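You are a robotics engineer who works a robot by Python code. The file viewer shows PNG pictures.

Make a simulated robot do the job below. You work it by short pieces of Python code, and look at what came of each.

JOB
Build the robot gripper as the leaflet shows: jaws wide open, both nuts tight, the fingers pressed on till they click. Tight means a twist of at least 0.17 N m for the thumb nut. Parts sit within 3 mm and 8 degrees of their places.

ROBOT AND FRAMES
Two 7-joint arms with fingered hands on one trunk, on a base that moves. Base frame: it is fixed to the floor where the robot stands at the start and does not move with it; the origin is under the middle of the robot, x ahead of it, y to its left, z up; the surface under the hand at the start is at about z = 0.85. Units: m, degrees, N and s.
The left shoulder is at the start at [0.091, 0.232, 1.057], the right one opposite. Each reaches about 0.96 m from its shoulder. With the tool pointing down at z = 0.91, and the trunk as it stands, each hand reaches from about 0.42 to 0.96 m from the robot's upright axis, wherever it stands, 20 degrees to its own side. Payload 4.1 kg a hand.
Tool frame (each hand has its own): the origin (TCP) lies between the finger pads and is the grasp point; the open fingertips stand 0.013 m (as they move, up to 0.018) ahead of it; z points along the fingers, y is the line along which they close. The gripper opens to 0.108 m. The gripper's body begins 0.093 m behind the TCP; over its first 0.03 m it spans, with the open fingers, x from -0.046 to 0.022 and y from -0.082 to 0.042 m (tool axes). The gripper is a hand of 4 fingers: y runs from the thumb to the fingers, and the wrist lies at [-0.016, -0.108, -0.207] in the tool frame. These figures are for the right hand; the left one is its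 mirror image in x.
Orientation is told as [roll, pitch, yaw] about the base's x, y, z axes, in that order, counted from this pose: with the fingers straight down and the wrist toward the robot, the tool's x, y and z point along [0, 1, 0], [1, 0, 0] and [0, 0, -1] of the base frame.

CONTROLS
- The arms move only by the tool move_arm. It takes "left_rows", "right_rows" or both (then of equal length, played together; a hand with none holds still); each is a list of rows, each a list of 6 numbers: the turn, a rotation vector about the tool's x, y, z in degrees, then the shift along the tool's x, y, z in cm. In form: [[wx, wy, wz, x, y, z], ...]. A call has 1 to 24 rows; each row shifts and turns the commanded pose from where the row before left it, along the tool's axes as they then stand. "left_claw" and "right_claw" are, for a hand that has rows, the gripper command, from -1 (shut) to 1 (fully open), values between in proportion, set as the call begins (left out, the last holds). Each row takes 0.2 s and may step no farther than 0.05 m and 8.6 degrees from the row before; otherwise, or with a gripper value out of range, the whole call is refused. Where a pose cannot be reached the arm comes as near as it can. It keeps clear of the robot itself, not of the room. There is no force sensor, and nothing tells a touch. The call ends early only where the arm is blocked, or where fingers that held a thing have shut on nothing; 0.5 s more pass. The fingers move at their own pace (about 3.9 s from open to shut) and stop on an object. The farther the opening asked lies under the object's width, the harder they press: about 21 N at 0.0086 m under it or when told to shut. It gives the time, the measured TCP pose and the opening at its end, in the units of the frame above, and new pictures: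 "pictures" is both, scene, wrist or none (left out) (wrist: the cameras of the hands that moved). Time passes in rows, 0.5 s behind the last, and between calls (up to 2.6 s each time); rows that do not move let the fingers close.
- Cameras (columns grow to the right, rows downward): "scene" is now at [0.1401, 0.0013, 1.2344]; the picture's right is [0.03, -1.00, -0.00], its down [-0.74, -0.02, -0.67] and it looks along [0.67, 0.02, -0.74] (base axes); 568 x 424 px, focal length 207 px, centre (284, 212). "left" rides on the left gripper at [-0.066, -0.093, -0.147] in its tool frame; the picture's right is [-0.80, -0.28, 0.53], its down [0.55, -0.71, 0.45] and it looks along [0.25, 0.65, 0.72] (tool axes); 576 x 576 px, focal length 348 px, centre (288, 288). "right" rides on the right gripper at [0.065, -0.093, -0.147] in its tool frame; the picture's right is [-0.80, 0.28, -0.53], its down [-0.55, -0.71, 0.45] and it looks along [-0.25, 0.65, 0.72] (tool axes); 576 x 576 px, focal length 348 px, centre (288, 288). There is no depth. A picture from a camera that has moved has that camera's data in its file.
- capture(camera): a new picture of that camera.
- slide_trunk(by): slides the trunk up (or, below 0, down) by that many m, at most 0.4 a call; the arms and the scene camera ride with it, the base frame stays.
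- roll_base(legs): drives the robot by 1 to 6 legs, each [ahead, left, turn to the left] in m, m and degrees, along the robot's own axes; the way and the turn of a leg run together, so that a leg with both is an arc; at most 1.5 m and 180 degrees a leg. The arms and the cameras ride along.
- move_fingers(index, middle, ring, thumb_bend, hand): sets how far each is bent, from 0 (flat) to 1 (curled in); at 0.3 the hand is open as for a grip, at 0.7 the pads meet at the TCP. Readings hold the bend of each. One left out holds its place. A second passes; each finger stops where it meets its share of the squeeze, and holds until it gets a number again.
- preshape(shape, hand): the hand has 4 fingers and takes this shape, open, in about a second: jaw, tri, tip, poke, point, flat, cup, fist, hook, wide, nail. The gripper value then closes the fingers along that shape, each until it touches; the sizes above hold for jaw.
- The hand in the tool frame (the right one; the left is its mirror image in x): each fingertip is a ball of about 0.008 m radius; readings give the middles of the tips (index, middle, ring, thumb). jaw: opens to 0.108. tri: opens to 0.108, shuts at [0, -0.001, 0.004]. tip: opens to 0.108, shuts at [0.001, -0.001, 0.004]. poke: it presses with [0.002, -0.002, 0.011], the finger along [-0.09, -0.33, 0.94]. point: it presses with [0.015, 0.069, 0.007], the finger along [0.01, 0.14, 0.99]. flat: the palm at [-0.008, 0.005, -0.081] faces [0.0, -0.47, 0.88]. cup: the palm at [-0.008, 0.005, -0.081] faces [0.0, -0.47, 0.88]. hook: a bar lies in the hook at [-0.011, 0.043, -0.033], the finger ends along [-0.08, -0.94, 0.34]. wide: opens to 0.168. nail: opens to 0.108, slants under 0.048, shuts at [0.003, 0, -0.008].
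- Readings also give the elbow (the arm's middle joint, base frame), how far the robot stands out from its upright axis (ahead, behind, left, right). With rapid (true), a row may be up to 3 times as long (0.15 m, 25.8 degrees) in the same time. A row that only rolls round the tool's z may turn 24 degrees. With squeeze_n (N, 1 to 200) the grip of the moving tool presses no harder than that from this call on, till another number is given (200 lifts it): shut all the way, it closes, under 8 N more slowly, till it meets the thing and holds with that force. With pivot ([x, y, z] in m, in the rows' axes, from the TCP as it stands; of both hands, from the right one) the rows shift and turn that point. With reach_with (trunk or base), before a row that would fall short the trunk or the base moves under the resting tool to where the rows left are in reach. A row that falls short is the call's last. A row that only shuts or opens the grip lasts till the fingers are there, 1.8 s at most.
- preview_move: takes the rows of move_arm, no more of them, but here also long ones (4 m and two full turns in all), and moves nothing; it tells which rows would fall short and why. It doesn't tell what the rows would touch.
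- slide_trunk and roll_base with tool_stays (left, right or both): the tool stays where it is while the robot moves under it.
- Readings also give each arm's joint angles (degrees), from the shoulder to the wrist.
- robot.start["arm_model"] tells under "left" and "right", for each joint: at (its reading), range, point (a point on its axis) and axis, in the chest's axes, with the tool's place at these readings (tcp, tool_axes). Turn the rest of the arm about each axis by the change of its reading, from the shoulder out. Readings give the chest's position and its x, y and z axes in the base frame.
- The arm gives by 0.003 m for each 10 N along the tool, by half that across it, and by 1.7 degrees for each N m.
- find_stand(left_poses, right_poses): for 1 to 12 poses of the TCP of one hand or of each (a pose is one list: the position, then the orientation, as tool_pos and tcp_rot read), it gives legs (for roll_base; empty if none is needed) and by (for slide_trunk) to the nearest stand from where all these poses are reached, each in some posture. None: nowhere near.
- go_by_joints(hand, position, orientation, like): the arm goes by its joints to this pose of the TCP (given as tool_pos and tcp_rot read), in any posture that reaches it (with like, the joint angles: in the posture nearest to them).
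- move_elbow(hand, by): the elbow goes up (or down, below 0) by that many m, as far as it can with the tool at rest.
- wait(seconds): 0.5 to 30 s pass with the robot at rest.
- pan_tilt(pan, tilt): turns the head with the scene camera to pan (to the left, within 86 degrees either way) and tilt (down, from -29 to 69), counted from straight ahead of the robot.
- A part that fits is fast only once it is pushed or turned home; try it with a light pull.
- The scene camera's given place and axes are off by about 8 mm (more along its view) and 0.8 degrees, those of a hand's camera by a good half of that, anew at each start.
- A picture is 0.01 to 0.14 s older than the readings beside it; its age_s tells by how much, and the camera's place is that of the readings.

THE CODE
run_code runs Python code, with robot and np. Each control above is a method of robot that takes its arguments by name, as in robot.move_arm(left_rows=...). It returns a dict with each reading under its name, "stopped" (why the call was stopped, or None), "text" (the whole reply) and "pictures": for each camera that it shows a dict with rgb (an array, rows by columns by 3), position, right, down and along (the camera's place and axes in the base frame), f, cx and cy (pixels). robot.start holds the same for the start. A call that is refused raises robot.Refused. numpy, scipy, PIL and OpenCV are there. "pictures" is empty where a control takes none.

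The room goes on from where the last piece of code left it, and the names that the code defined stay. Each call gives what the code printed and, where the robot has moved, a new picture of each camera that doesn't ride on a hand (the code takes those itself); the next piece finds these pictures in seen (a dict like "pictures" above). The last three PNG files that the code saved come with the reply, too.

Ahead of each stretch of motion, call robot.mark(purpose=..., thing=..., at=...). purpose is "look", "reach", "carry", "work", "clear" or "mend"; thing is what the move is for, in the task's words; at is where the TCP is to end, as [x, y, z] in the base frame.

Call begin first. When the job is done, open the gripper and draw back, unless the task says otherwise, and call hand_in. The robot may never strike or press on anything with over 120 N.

Request:
begin()

```text
The code runs in /workdir/runs/start0.
time_s: 0.0
left_tool_pos: [0.5529, 0.096, 1.1505]
left_tcp_rot: [0.0, 0.0, 0.1]
left_finger_gap: 0.1077
left_shape: jaw
left_bend: [0.3, 0.3, 0.3, 0.3]
left_fingertips: [[-0.0091, 0.0611, 0.0043], [0.01, 0.0617, 0.0043], [0.0274, 0.0623, -0.0005], [0.0069, -0.061, 0.0026]]
left_joint angles: [99.5, 53.9, -45.5, 119.4, 85.3, -110.1, 83.5]
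left_elbow: [0.4026, 0.4144, 1.1876]
right_tool_pos: [0.5119, -0.439, 1.2054]
right_tcp_rot: [0.1, 0.1, 0.0]
right_finger_gap: 0.108
right_shape: jaw
right_bend: [0.3, 0.3, 0.3, 0.3]
right_fingertips: [[0.0088, 0.0607, 0.0045], [-0.0106, 0.0625, 0.004], [-0.0288, 0.0623, 0.0001], [-0.0074, -0.0606, 0.0023]]
right_joint angles: [-5.4, 127.2, 28.3, 80.9, -58.6, 76.1, -172.2]
right_elbow: [0.1098, -0.5373, 1.2732]
trunk travel left (down, up): [-0.54, 0.4]
robot x, y, heading: [0.001, 0.0029, 0.1]
stands out: [0.636, 0.289, 0.486, 0.616]
chest position: [0.0032, -0.0013, 1.0319]
chest axes: [[1.0, 0.0, -0.0033], [0.0, 1.0, 0.0012], [0.0033, -0.0012, 1.0]]
head pan, tilt: [1.8, 47.7]
at 0 s; pictures: scene
```

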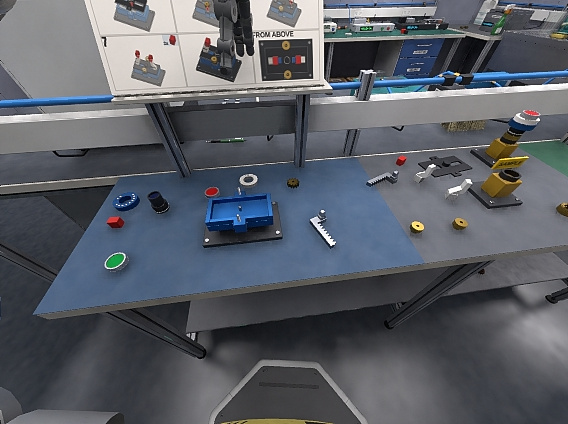

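```python
from PIL import Image
import json
print(robot.start.keys())
print(robot.start['arm_model'])
def save(p,name,scale=1,box=None):
    im=Image.fromarray(p['rgb'] if isinstance(p,dict) else p)
    if box: im=im.crop(box)
    if scale!=1: im=im.resize((int(im.width*scale),int(im.height*scale)),Image.LANCZOS)
    im.save(name)
P={}
for c in ['scene','left','right']:
    r=robot.capture(camera=c)
    P[c]=r['pictures'][c]
    print({k:v for k,v in P[c].items() if k!='rgb'})
save(P['scene'],'s.png',3)
save(P['left'],'l.png',2)
save(P['right'],'r.png',2)
```

```text
dict_keys(['stopped', 'text', 'time_s', 'left_tool_pos', 'left_tcp_rot', 'left_finger_gap', 'left_shape', 'left_bend', 'left_fingertips', 'left_joint angles', 'left_elbow', 'right_tool_pos', 'right_tcp_rot', 'right_finger_gap', 'right_shape', 'right_bend', 'right_fingertips', 'right_joint angles', 'right_elbow', 'trunk travel left (down, up)', 'robot x, y, heading', 'stands out', 'chest position', 'chest axes', 'head pan, tilt', 'pictures', 'arm_model'])
{'left': {'at': [99.48, 53.92, -45.47, 119.38, 85.32, -110.11, 83.53], 'range': [[-66.0, 170.0], [-23.0, 147.0], [-147.0, 147.0], [2.0, 144.0], [-164.0, 164.0], [-115.0, 115.0], [-172.0, 172.0]], 'point': [[0.0666, 0.1669, 0.0003], [0.088, 0.233, 0.0245], [0.1787, 0.2942, 0.0595], [0.3999, 0.4126, 0.1589], [0.4132, 0.3168, 0.2118], [0.4371, 0.1149, 0.3272], [0.4704, 0.1149, 0.2834]], 'axis': [[0.001, -0.9557, -0.2944], [-0.1678, -0.2904, 0.9421], [-0.7896, -0.5326, -0.3048], [0.5336, -0.3505, -0.7697], [0.1232, 0.9326, -0.3392], [-0.7904, -0.1144, -0.6019], [-0.6059, 0.0007, 0.7956]], 'slides': [False, False, False, False, False, False, False], 'tcp': [0.5464, 0.0985, 0.1208], 'tool_axes': [[-0.001, 1.0, -0.0016], [1.0, 0.001, 0.0051], [0.0051, -0.0016, -1.0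]]}, 'right': {'at': [-5.4, 127.19, 28.29, 80.89, -58.57, 76.06, -172.2], 'range': [[-66.0, 170.0], [-23.0, 147.0], [-147.0, 147.0], [2.0, 144.0], [-164.0, 164.0], [-115.0, 115.0], [-172.0, 172.0]], 'point': [[0.0666, -0.1645, 0.0007], [0.0646, -0.238, 0.0009], [0.0681, -0.3295, 0.0703], [0.1051, -0.5347, 0.2416], [0.1977, -0.5468, 0.3002], [0.3951, -0.4526, 0.3825], [0.4284, -0.4526, 0.3388]], 'axis': [[-0.001, -0.955, 0.2966], [-0.9958, 0.0279, 0.0867], [0.0302, -0.7964, 0.604], [-0.3963, 0.5452, 0.7387], [0.9108, 0.1323, 0.391], [-0.1081, 0.9907, -0.0832], [0.6061, -0.0006, -0.7954]], 'slides': [False, False, False, False, False, False, False], 'tcp': [0.5044, -0.4365, 0.1762], 'tool_axes': [[-0.0002, 1.0, -0.0009], [1.0, 0.0002, 0.0054], [0.0054, -0.0009, -1.0]]}}
{'position': array([0.1401, 0.0013, 1.2344]), 'right': array([ 0.0308, -0.9995, -0.0013]), 'down': array([-0.7413, -0.022 , -0.6708]), 'along': array([ 0.6705,  0.0216, -0.7416]), 'f': 207.3, 'cx': 284.0, 'cy': 212.0, 'age_s': 0.018}
{'position': array([0.4632, 0.03  , 1.2959]), 'right': array([-0.2814, -0.7987, -0.5318]), 'down': array([-0.7077,  0.547 , -0.4471]), 'along': array([ 0.6482,  0.2505, -0.7192]), 'f': 348.1, 'cx': 288.0, 'cy': 288.0, 'age_s': 0.017}
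{'position': array([ 0.4205, -0.3745,  1.3529]), 'right': array([ 0.2841, -0.7993,  0.5296]), 'down': array([-0.7069, -0.5478, -0.4475]), 'along': array([ 0.6478, -0.2472, -0.7206]), 'f': 348.1, 'cx': 288.0, 'cy': 288.0, 'age_s': 0.031}
at 0 s; pictures: s.png, l.png, r.png
```

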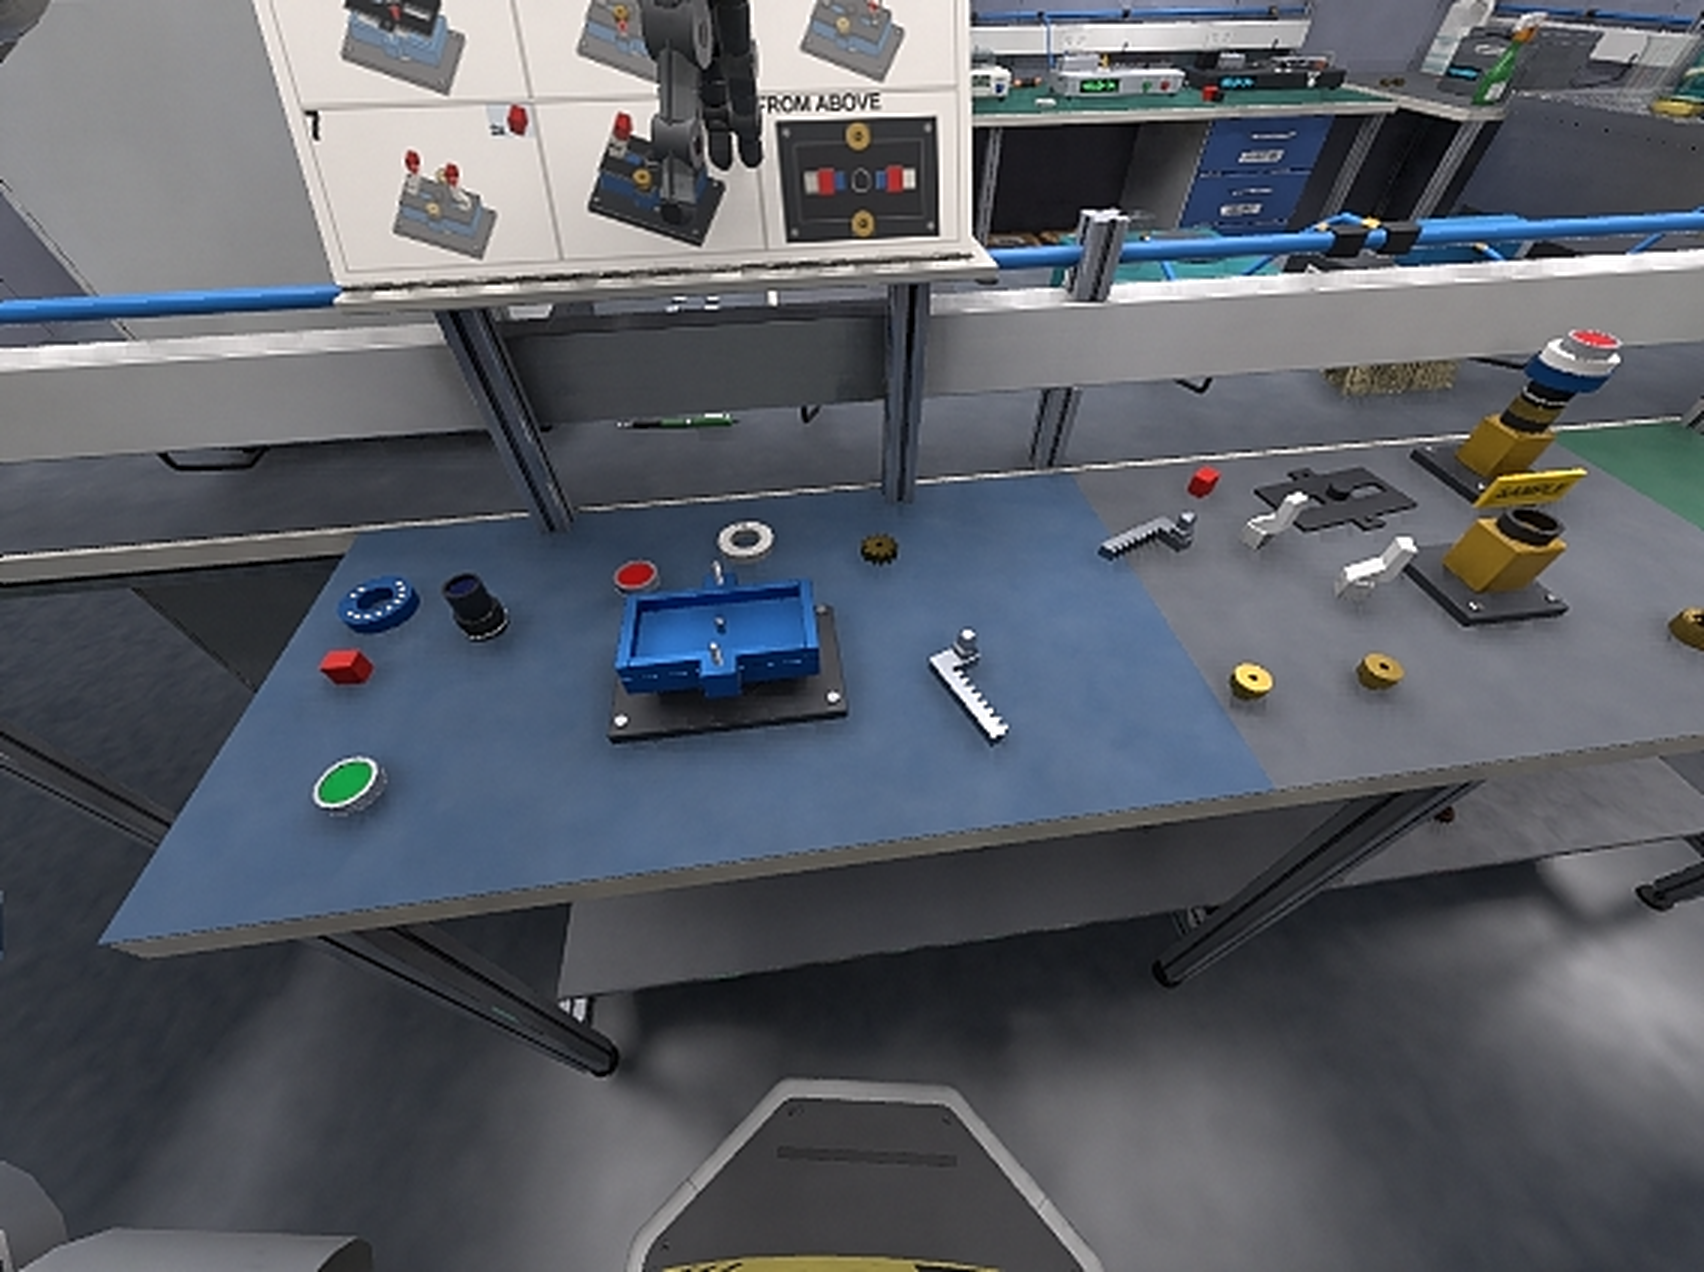

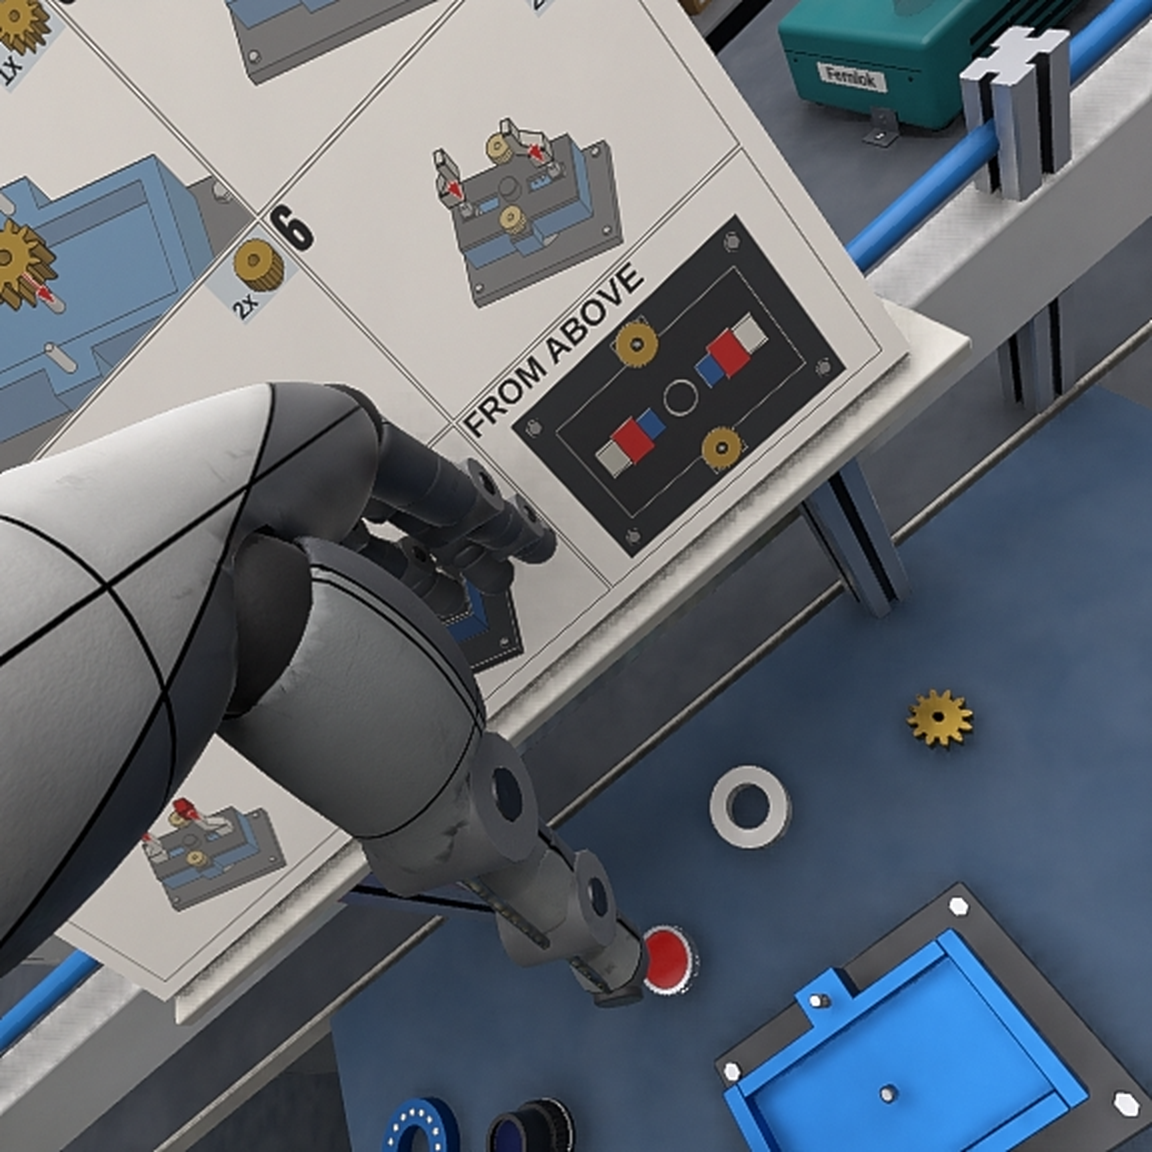

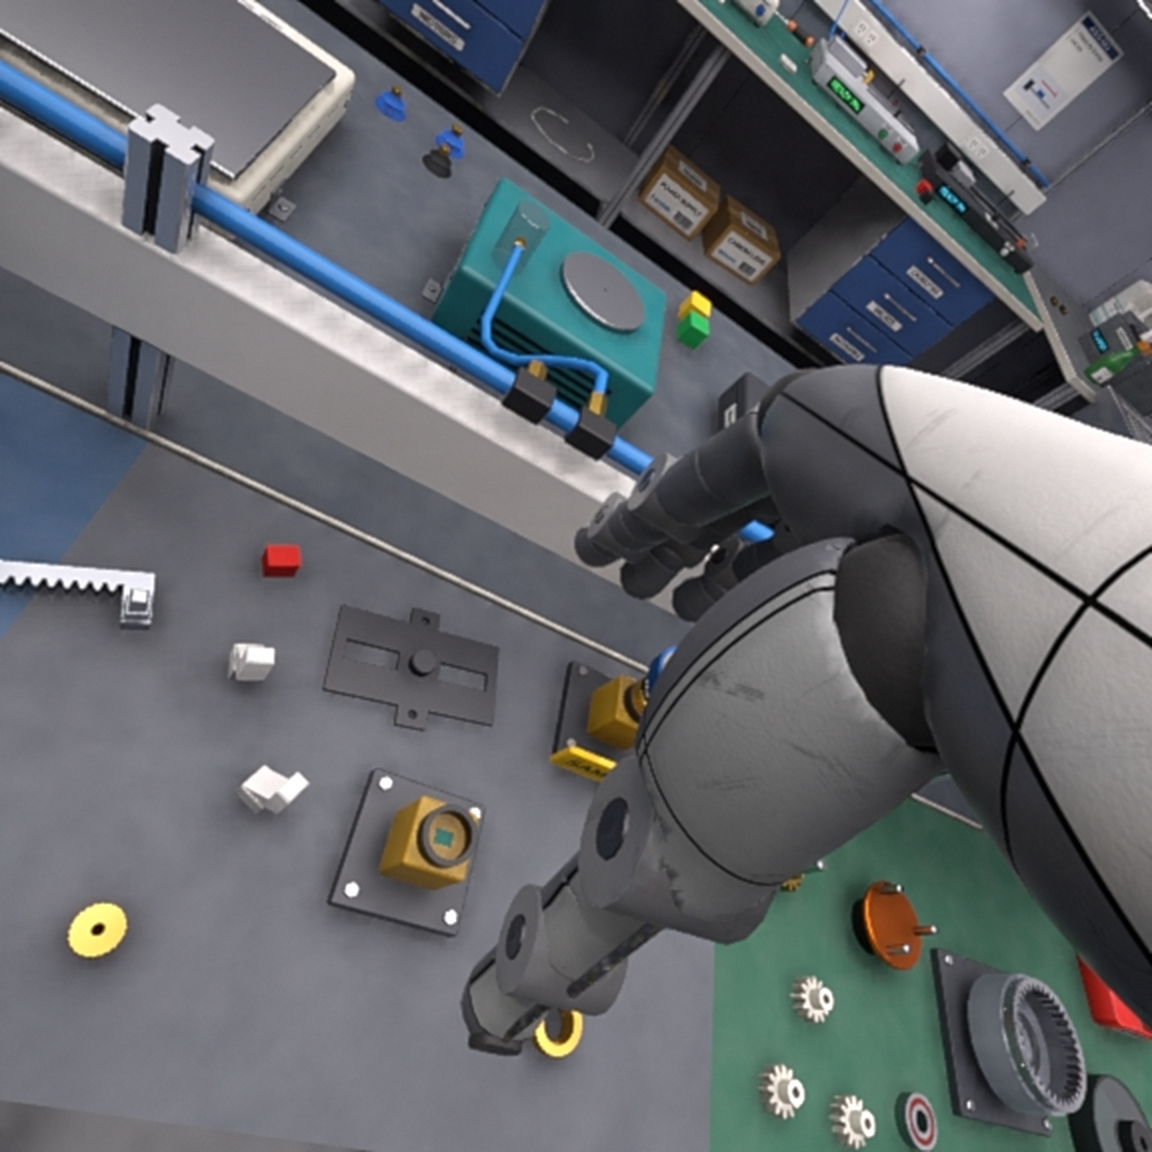

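```python
robot.mark(purpose="look",thing="leaflet",at=[0.5529,0.096,1.1505])
r=robot.pan_tilt(pan=12,tilt=3)
P['leaf']=r['pictures']['scene']
print({k:v for k,v in P['leaf'].items() if k!='rgb'})
save(P['leaf'],'s.png',3)
```

```text
{'position': array([0.1537, 0.0198, 1.3113]), 'right': array([ 0.209 , -0.9779, -0.0018]), 'down': array([-0.0565, -0.0102, -0.9984]), 'along': array([ 0.9763,  0.2088, -0.0573]), 'f': 207.3, 'cx': 284.0, 'cy': 212.0, 'age_s': 0.04}
at 2 s; pictures: scene, s.png
```

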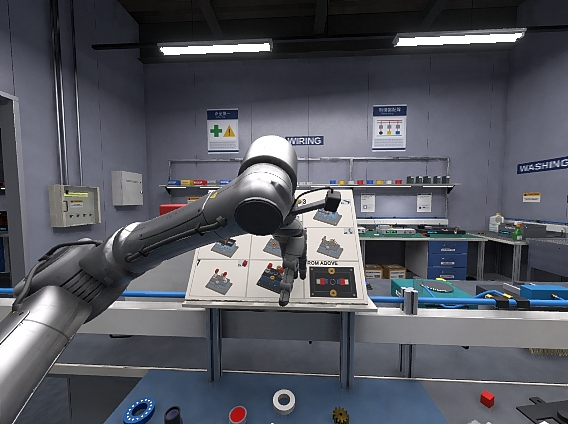

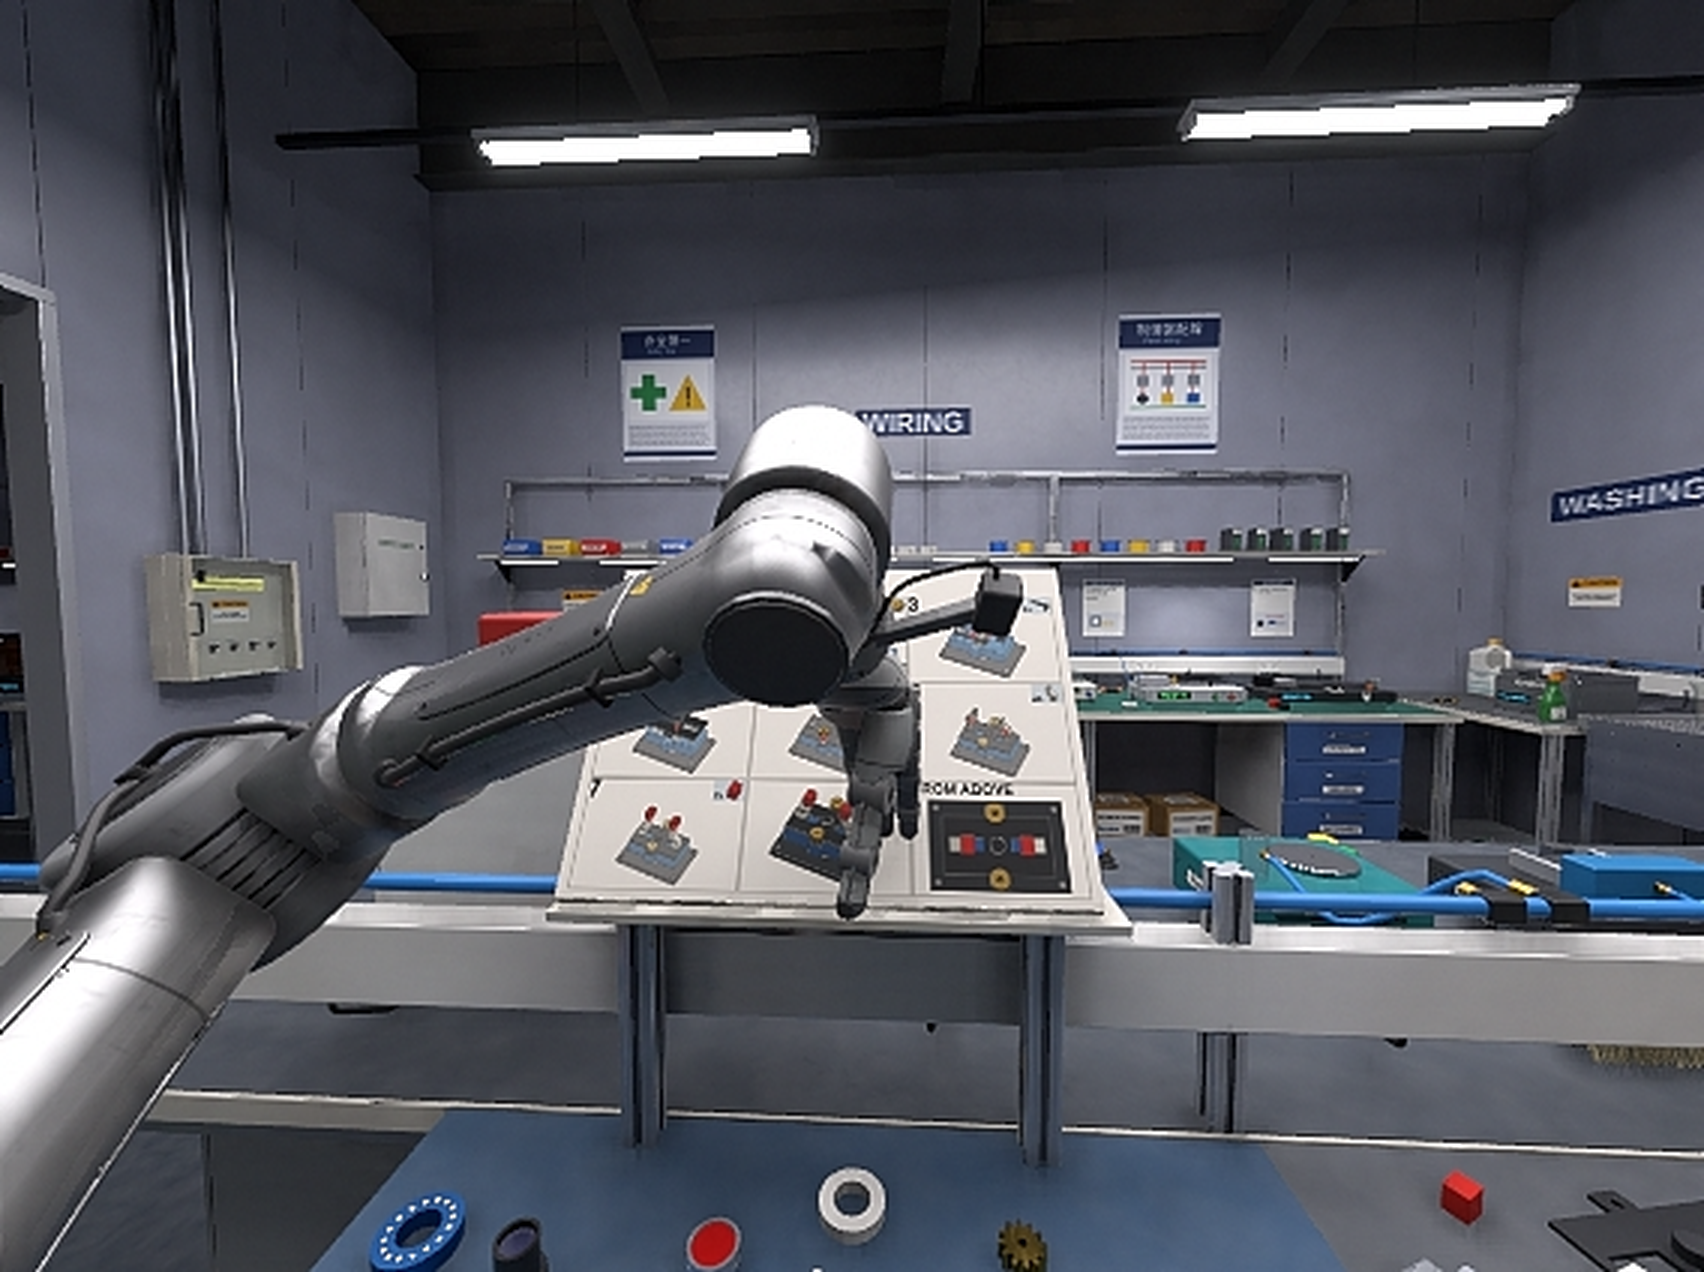

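```python
import cv2
from scipy.spatial.transform import Rotation as Rot
np.set_printoptions(precision=4,suppress=True,linewidth=150)
def ray(p,u,v):
    d=np.array(p['along'])+np.array(p['right'])*(u-p['cx'])/p['f']+np.array(p['down'])*(v-p['cy'])/p['f']
    return np.array(p['position']),d/np.linalg.norm(d)
def onz(p,u,v,z):
    o,d=ray(p,u,v); return o+d*(z-o[2])/d[2]
def proj(p,X):
    X=np.asarray(X,float)-np.array(p['position'])
    z=X@np.array(p['along'])
    return np.stack([p['cx']+p['f']*(X@np.array(p['right']))/z,p['cy']+p['f']*(X@np.array(p['down']))/z],-1)
def tri(obs):
    A=np.zeros((3,3));b=np.zeros(3)
    for p,u,v in obs:
        o,d=ray(p,u,v);M=np.eye(3)-np.outer(d,d);A+=M;b+=M@o
    X=np.linalg.solve(A,b)
    return X,[np.round(proj(p,X)-[u,v],1) for p,u,v in obs]
L=[(512,428),(735,214),(845,371),(632,558)];S1=[(928,800),(1061,801),(1072,893),(929,891)];S0=[(776,122),(936,116),(938,236),(786,241)]
for a,b,c in zip(L,S1,S0):
    print(tri([(P['left'],a[0]/2,a[1]/2),(P['leaf'],b[0]/3,b[1]/3),(P['scene'],c[0]/3,c[1]/3)]))
print('gear',tri([(P['left'],938/2,717/2),(P['leaf'],1021/3,1245/3),(P['scene'],879/3,546/3)]))
print('ring',tri([(P['left'],749/2,806/2),(P['leaf'],852/3,1198/3),(P['scene'],746/3,538/3)]))
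print('bolt',tri([(P['left'],1126/2,1105/2),(P['scene'],833/3,696/3)]))
print('bolt',tri([(P['left'],959/2,906/2),(P['scene'],823/3,609/3)]))
print('red',tri([(P['right'],282/2,560/2),(P['scene'],1205/3,482/3),(P['leaf'],1461/3,1197/3)]))
print('nut',tri([(P['right'],97/2,929/2),(P['scene'],1252/3,678/3)]))
print('bolt',tri([(P['right'],352/2,889/2),(P['scene'],1475/3,606/3)]))
```

```text
(array([0.6549, 0.0696, 1.1565]), [array([15.1, -2.7]), array([-2.4, -3.4]), array([-1.5,  1.8])])
(array([ 0.6906, -0.035 ,  1.1503]), [array([ 17. , -12.9]), array([-3.7, -3. ]), array([-2.3,  4.5])])
(array([ 0.6593, -0.0408,  1.087 ]), [array([ 16.3, -10.3]), array([-3.9, -3.4]), array([-2.2,  3.9])])
(array([0.6326, 0.0663, 1.0928]), [array([13.2, -3.1]), array([-2.4, -4.3]), array([-1.6,  2.7])])
gear (array([ 0.6139, -0.0048,  0.8345]), [array([ 9.9, -3.8]), array([-3.1, -5. ]), array([-1.8,  2. ])])
ring (array([0.6181, 0.1254, 0.8402]), [array([ 7.9, -2.4]), array([-2.2, -4.5]), array([-1.3,  1.5])])
bolt (array([0.4294, 0.0331, 0.8441]), [array([ 8.3, -3.7]), array([-3.3, -0. ])])
bolt (array([0.5215, 0.0474, 0.847 ]), [array([ 7.3, -3.8]), array([-3.2, -0.1])])
red (array([ 0.6847, -0.3295,  0.8749]), [array([-0.7,  9.7]), array([-2.2, -0.2]), array([-3.3, -6.7])])
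nut (array([ 0.4742, -0.3509,  0.8043]), [array([ -1.8, -16.9]), array([7.2, 4.8])])
bolt (array([ 0.516 , -0.4821,  0.88  ]), [array([0.7, 8.2]), array([-4.2, -2.4])])
at 2 s; pictures: none, as the robot has not moved
```

```python
from PIL import ImageDraw
R0=np.array([[0,1,0],[1,0,0],[0,0,-1.]]).T
def Rof(rpy): return Rot.from_euler('xyz',rpy,degrees=True).as_matrix()@R0
def rpyof(R): return Rot.from_matrix(R@R0.T).as_euler('xyz',degrees=True)
def camR(p): return np.array([p['right'],p['down'],p['along']]).T
def zoom(p,box,scale,name=None,step=10,pts=None,lines=None,gamma=1.0):
    a=p['rgb'] if isinstance(p,dict) else p
    if gamma!=1: a=(255*(a/255.)**gamma).astype(np.uint8)
    im=Image.fromarray(a).crop(box); im=im.resize((im.width*scale,im.height*scale),Image.BICUBIC)
    d=ImageDraw.Draw(im)
    if step:
        for u in range((box[0]//step+1)*step,box[2],step):
            x=(u-box[0])*scale; d.line([(x,0),(x,7)],fill=(255,255,0)); d.text((x+2,7),str(u),fill=(255,255,0))
        for v in range((box[1]//step+1)*step,box[3],step):
            y=(v-box[1])*scale; d.line([(0,y),(7,y)],fill=(255,255,0)); d.text((9,y-5),str(v),fill=(255,255,0))
    if pts is not None:
        for u,v in pts:
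            x=(u-box[0])*scale;y=(v-box[1])*scale
            d.line([(x-5,y),(x+5,y)],fill=(0,255,0));d.line([(x,y-5),(x,y+5)],fill=(0,255,0))
    if lines is not None:
        for ln in lines:
            d.line([((u-box[0])*scale,(v-box[1])*scale) for u,v in ln],fill=(255,0,255))
    if name: im.save(name)
    return im
def avgcap(c,n=6):
    rs=[robot.capture(camera=c) for i in range(n)]
    p=dict(rs[-1]['pictures'][c]); p['rgb']=np.mean([r['pictures'][c]['rgb'] for r in rs],0).round().astype(np.uint8)
    p['cam']=c; p['rd']={k:v for k,v in rs[-1].items() if k not in('pictures','text')}
    return p
r=robot.capture(camera='left'); print(r.keys()); print(r['text'])
for c in ['left','right']:
    Rt=Rof(robot.start[c+'_tcp_rot']); t=np.array(robot.start[c+'_tool_pos'])
    print(Rt.T@(P[c]['position']-t)); print(Rt.T@camR(P[c]))
zoom(P['scene'],(90,160,350,290),6,'a.png')
zoom(P['scene'],(350,100,568,250),7,'b.png')
zoom(P['left'],(300,320,576,576),5,'c.png')
```

```text
dict_keys(['stopped', 'text', 'taken', 'pictures'])
taken
[-0.0658 -0.0898 -0.1454]
[[-0.7982  0.5482  0.2494]
 [-0.2828 -0.7067  0.6486]
 [ 0.5318  0.4471  0.7192]]
[ 0.0648 -0.0917 -0.1472]
[[-0.7984 -0.5486 -0.2485]
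 [ 0.2832 -0.7061  0.6491]
 [-0.5315  0.4478  0.719 ]]
at 2 s; pictures: a.png, b.png, c.png
```

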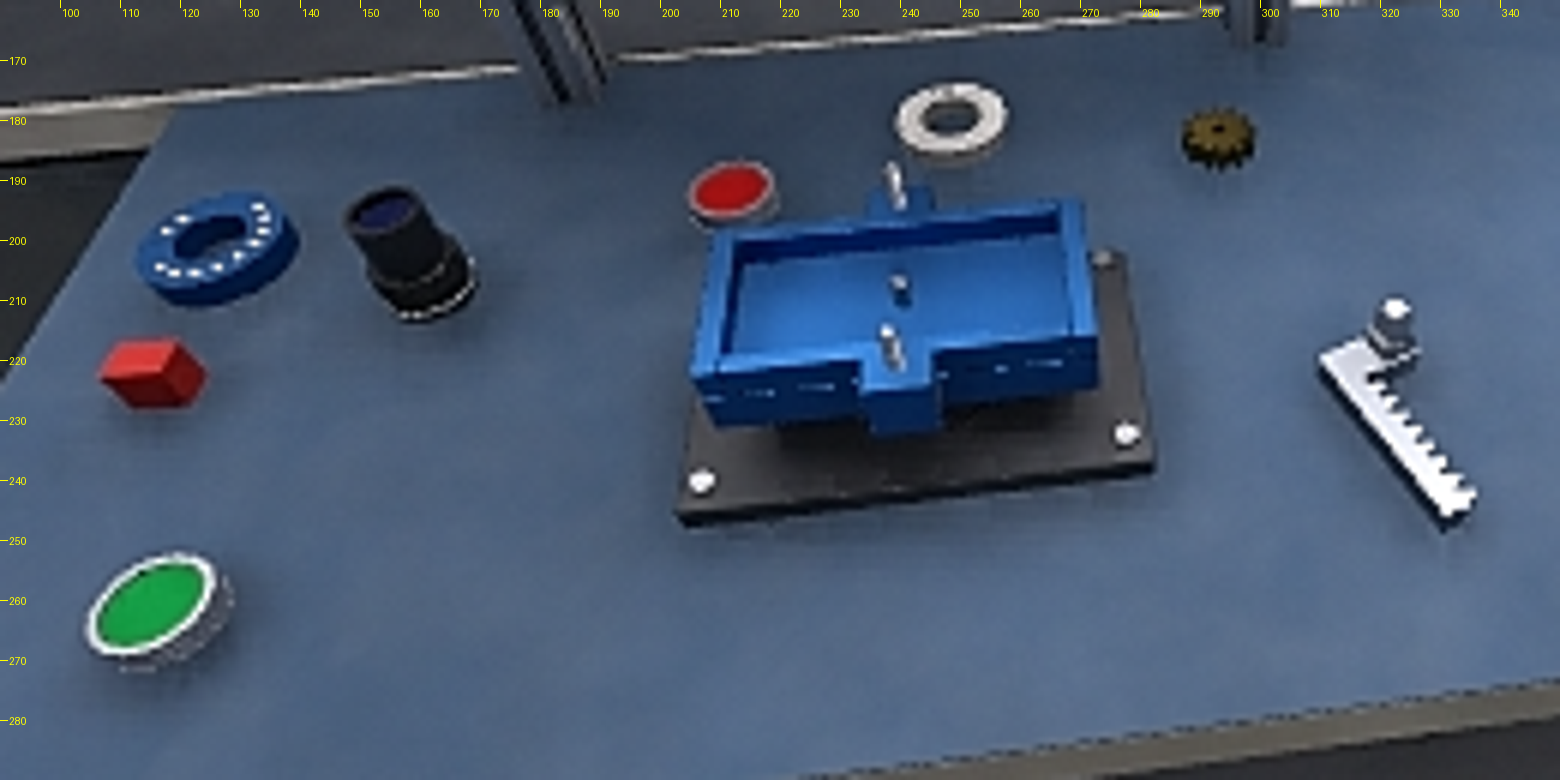

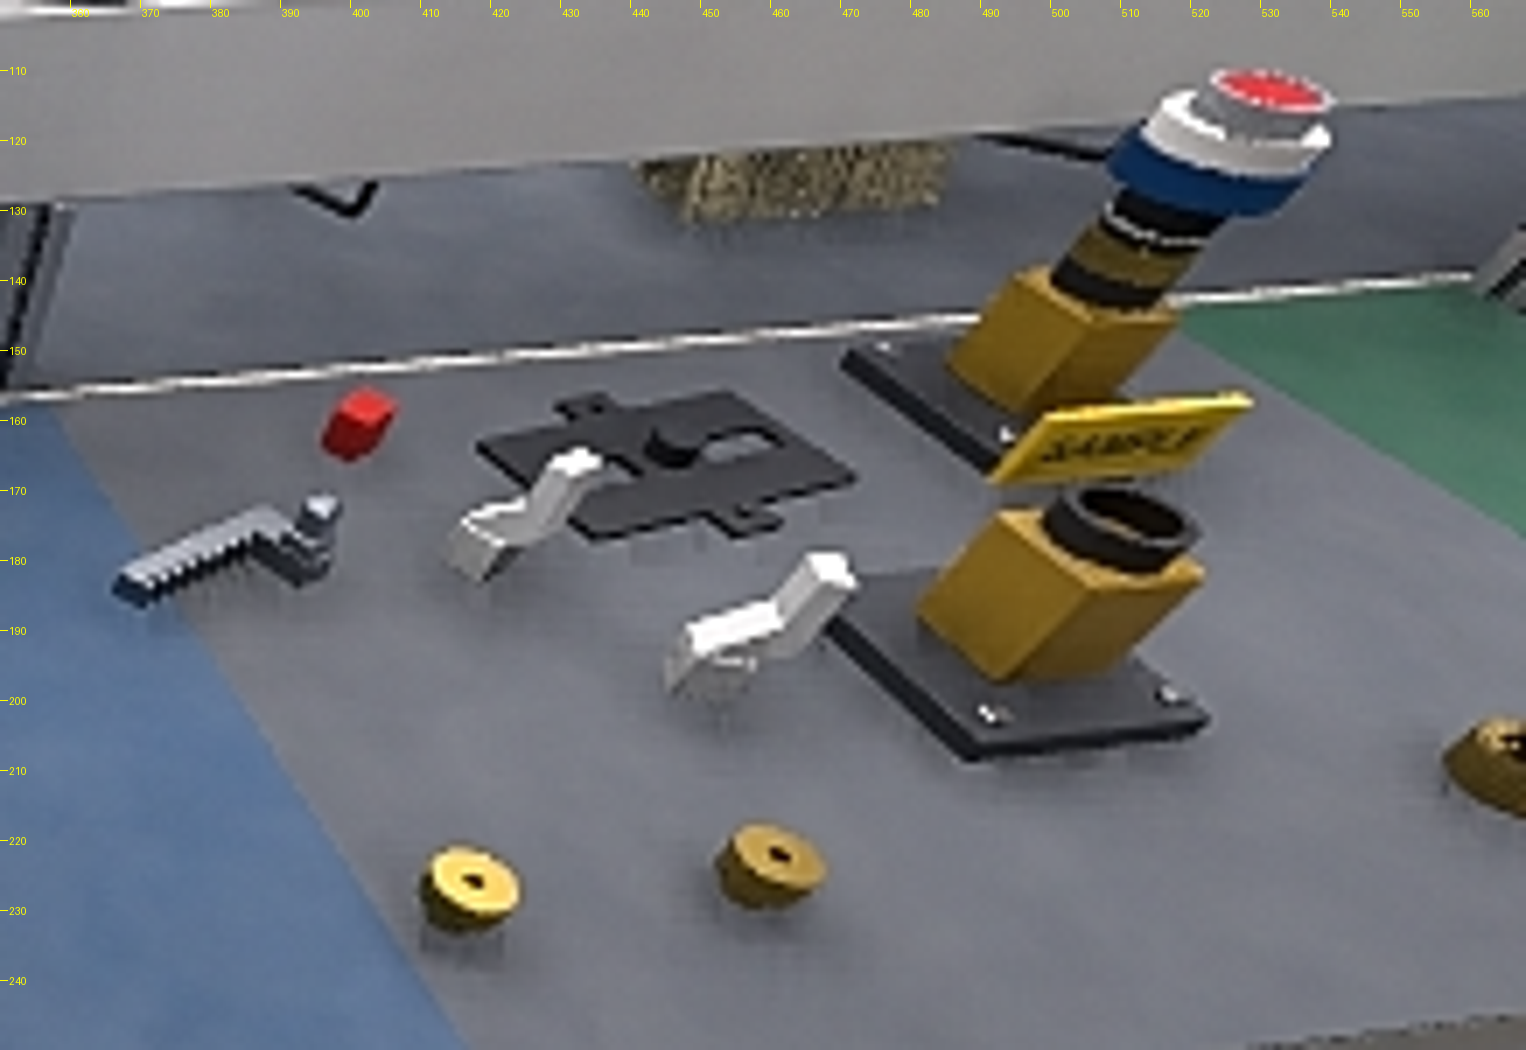

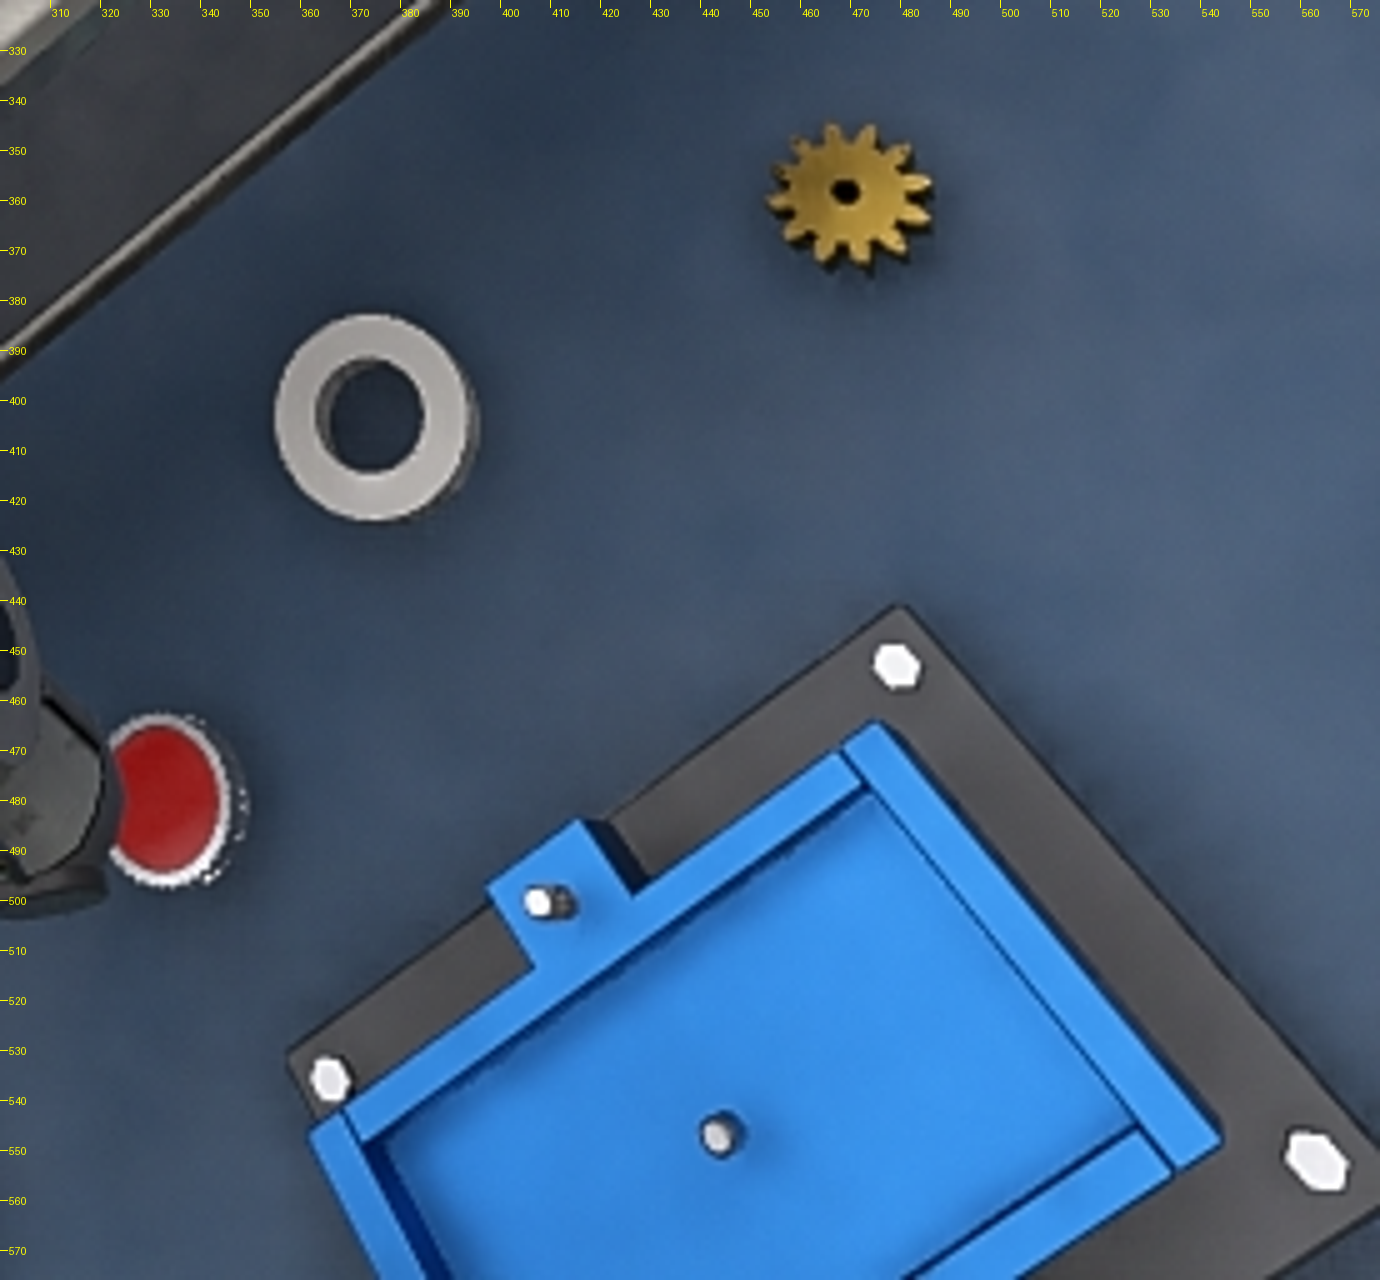

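```python
zoom(P['right'],(0,250,300,500),5,'a.png')
zoom(P['leaf'],(170,170,440,424),5,'b.png')
zoom(P['left'],(230,0,560,320),4,'c.png')
```

```text
at 2 s; pictures: a.png, b.png, c.png
```

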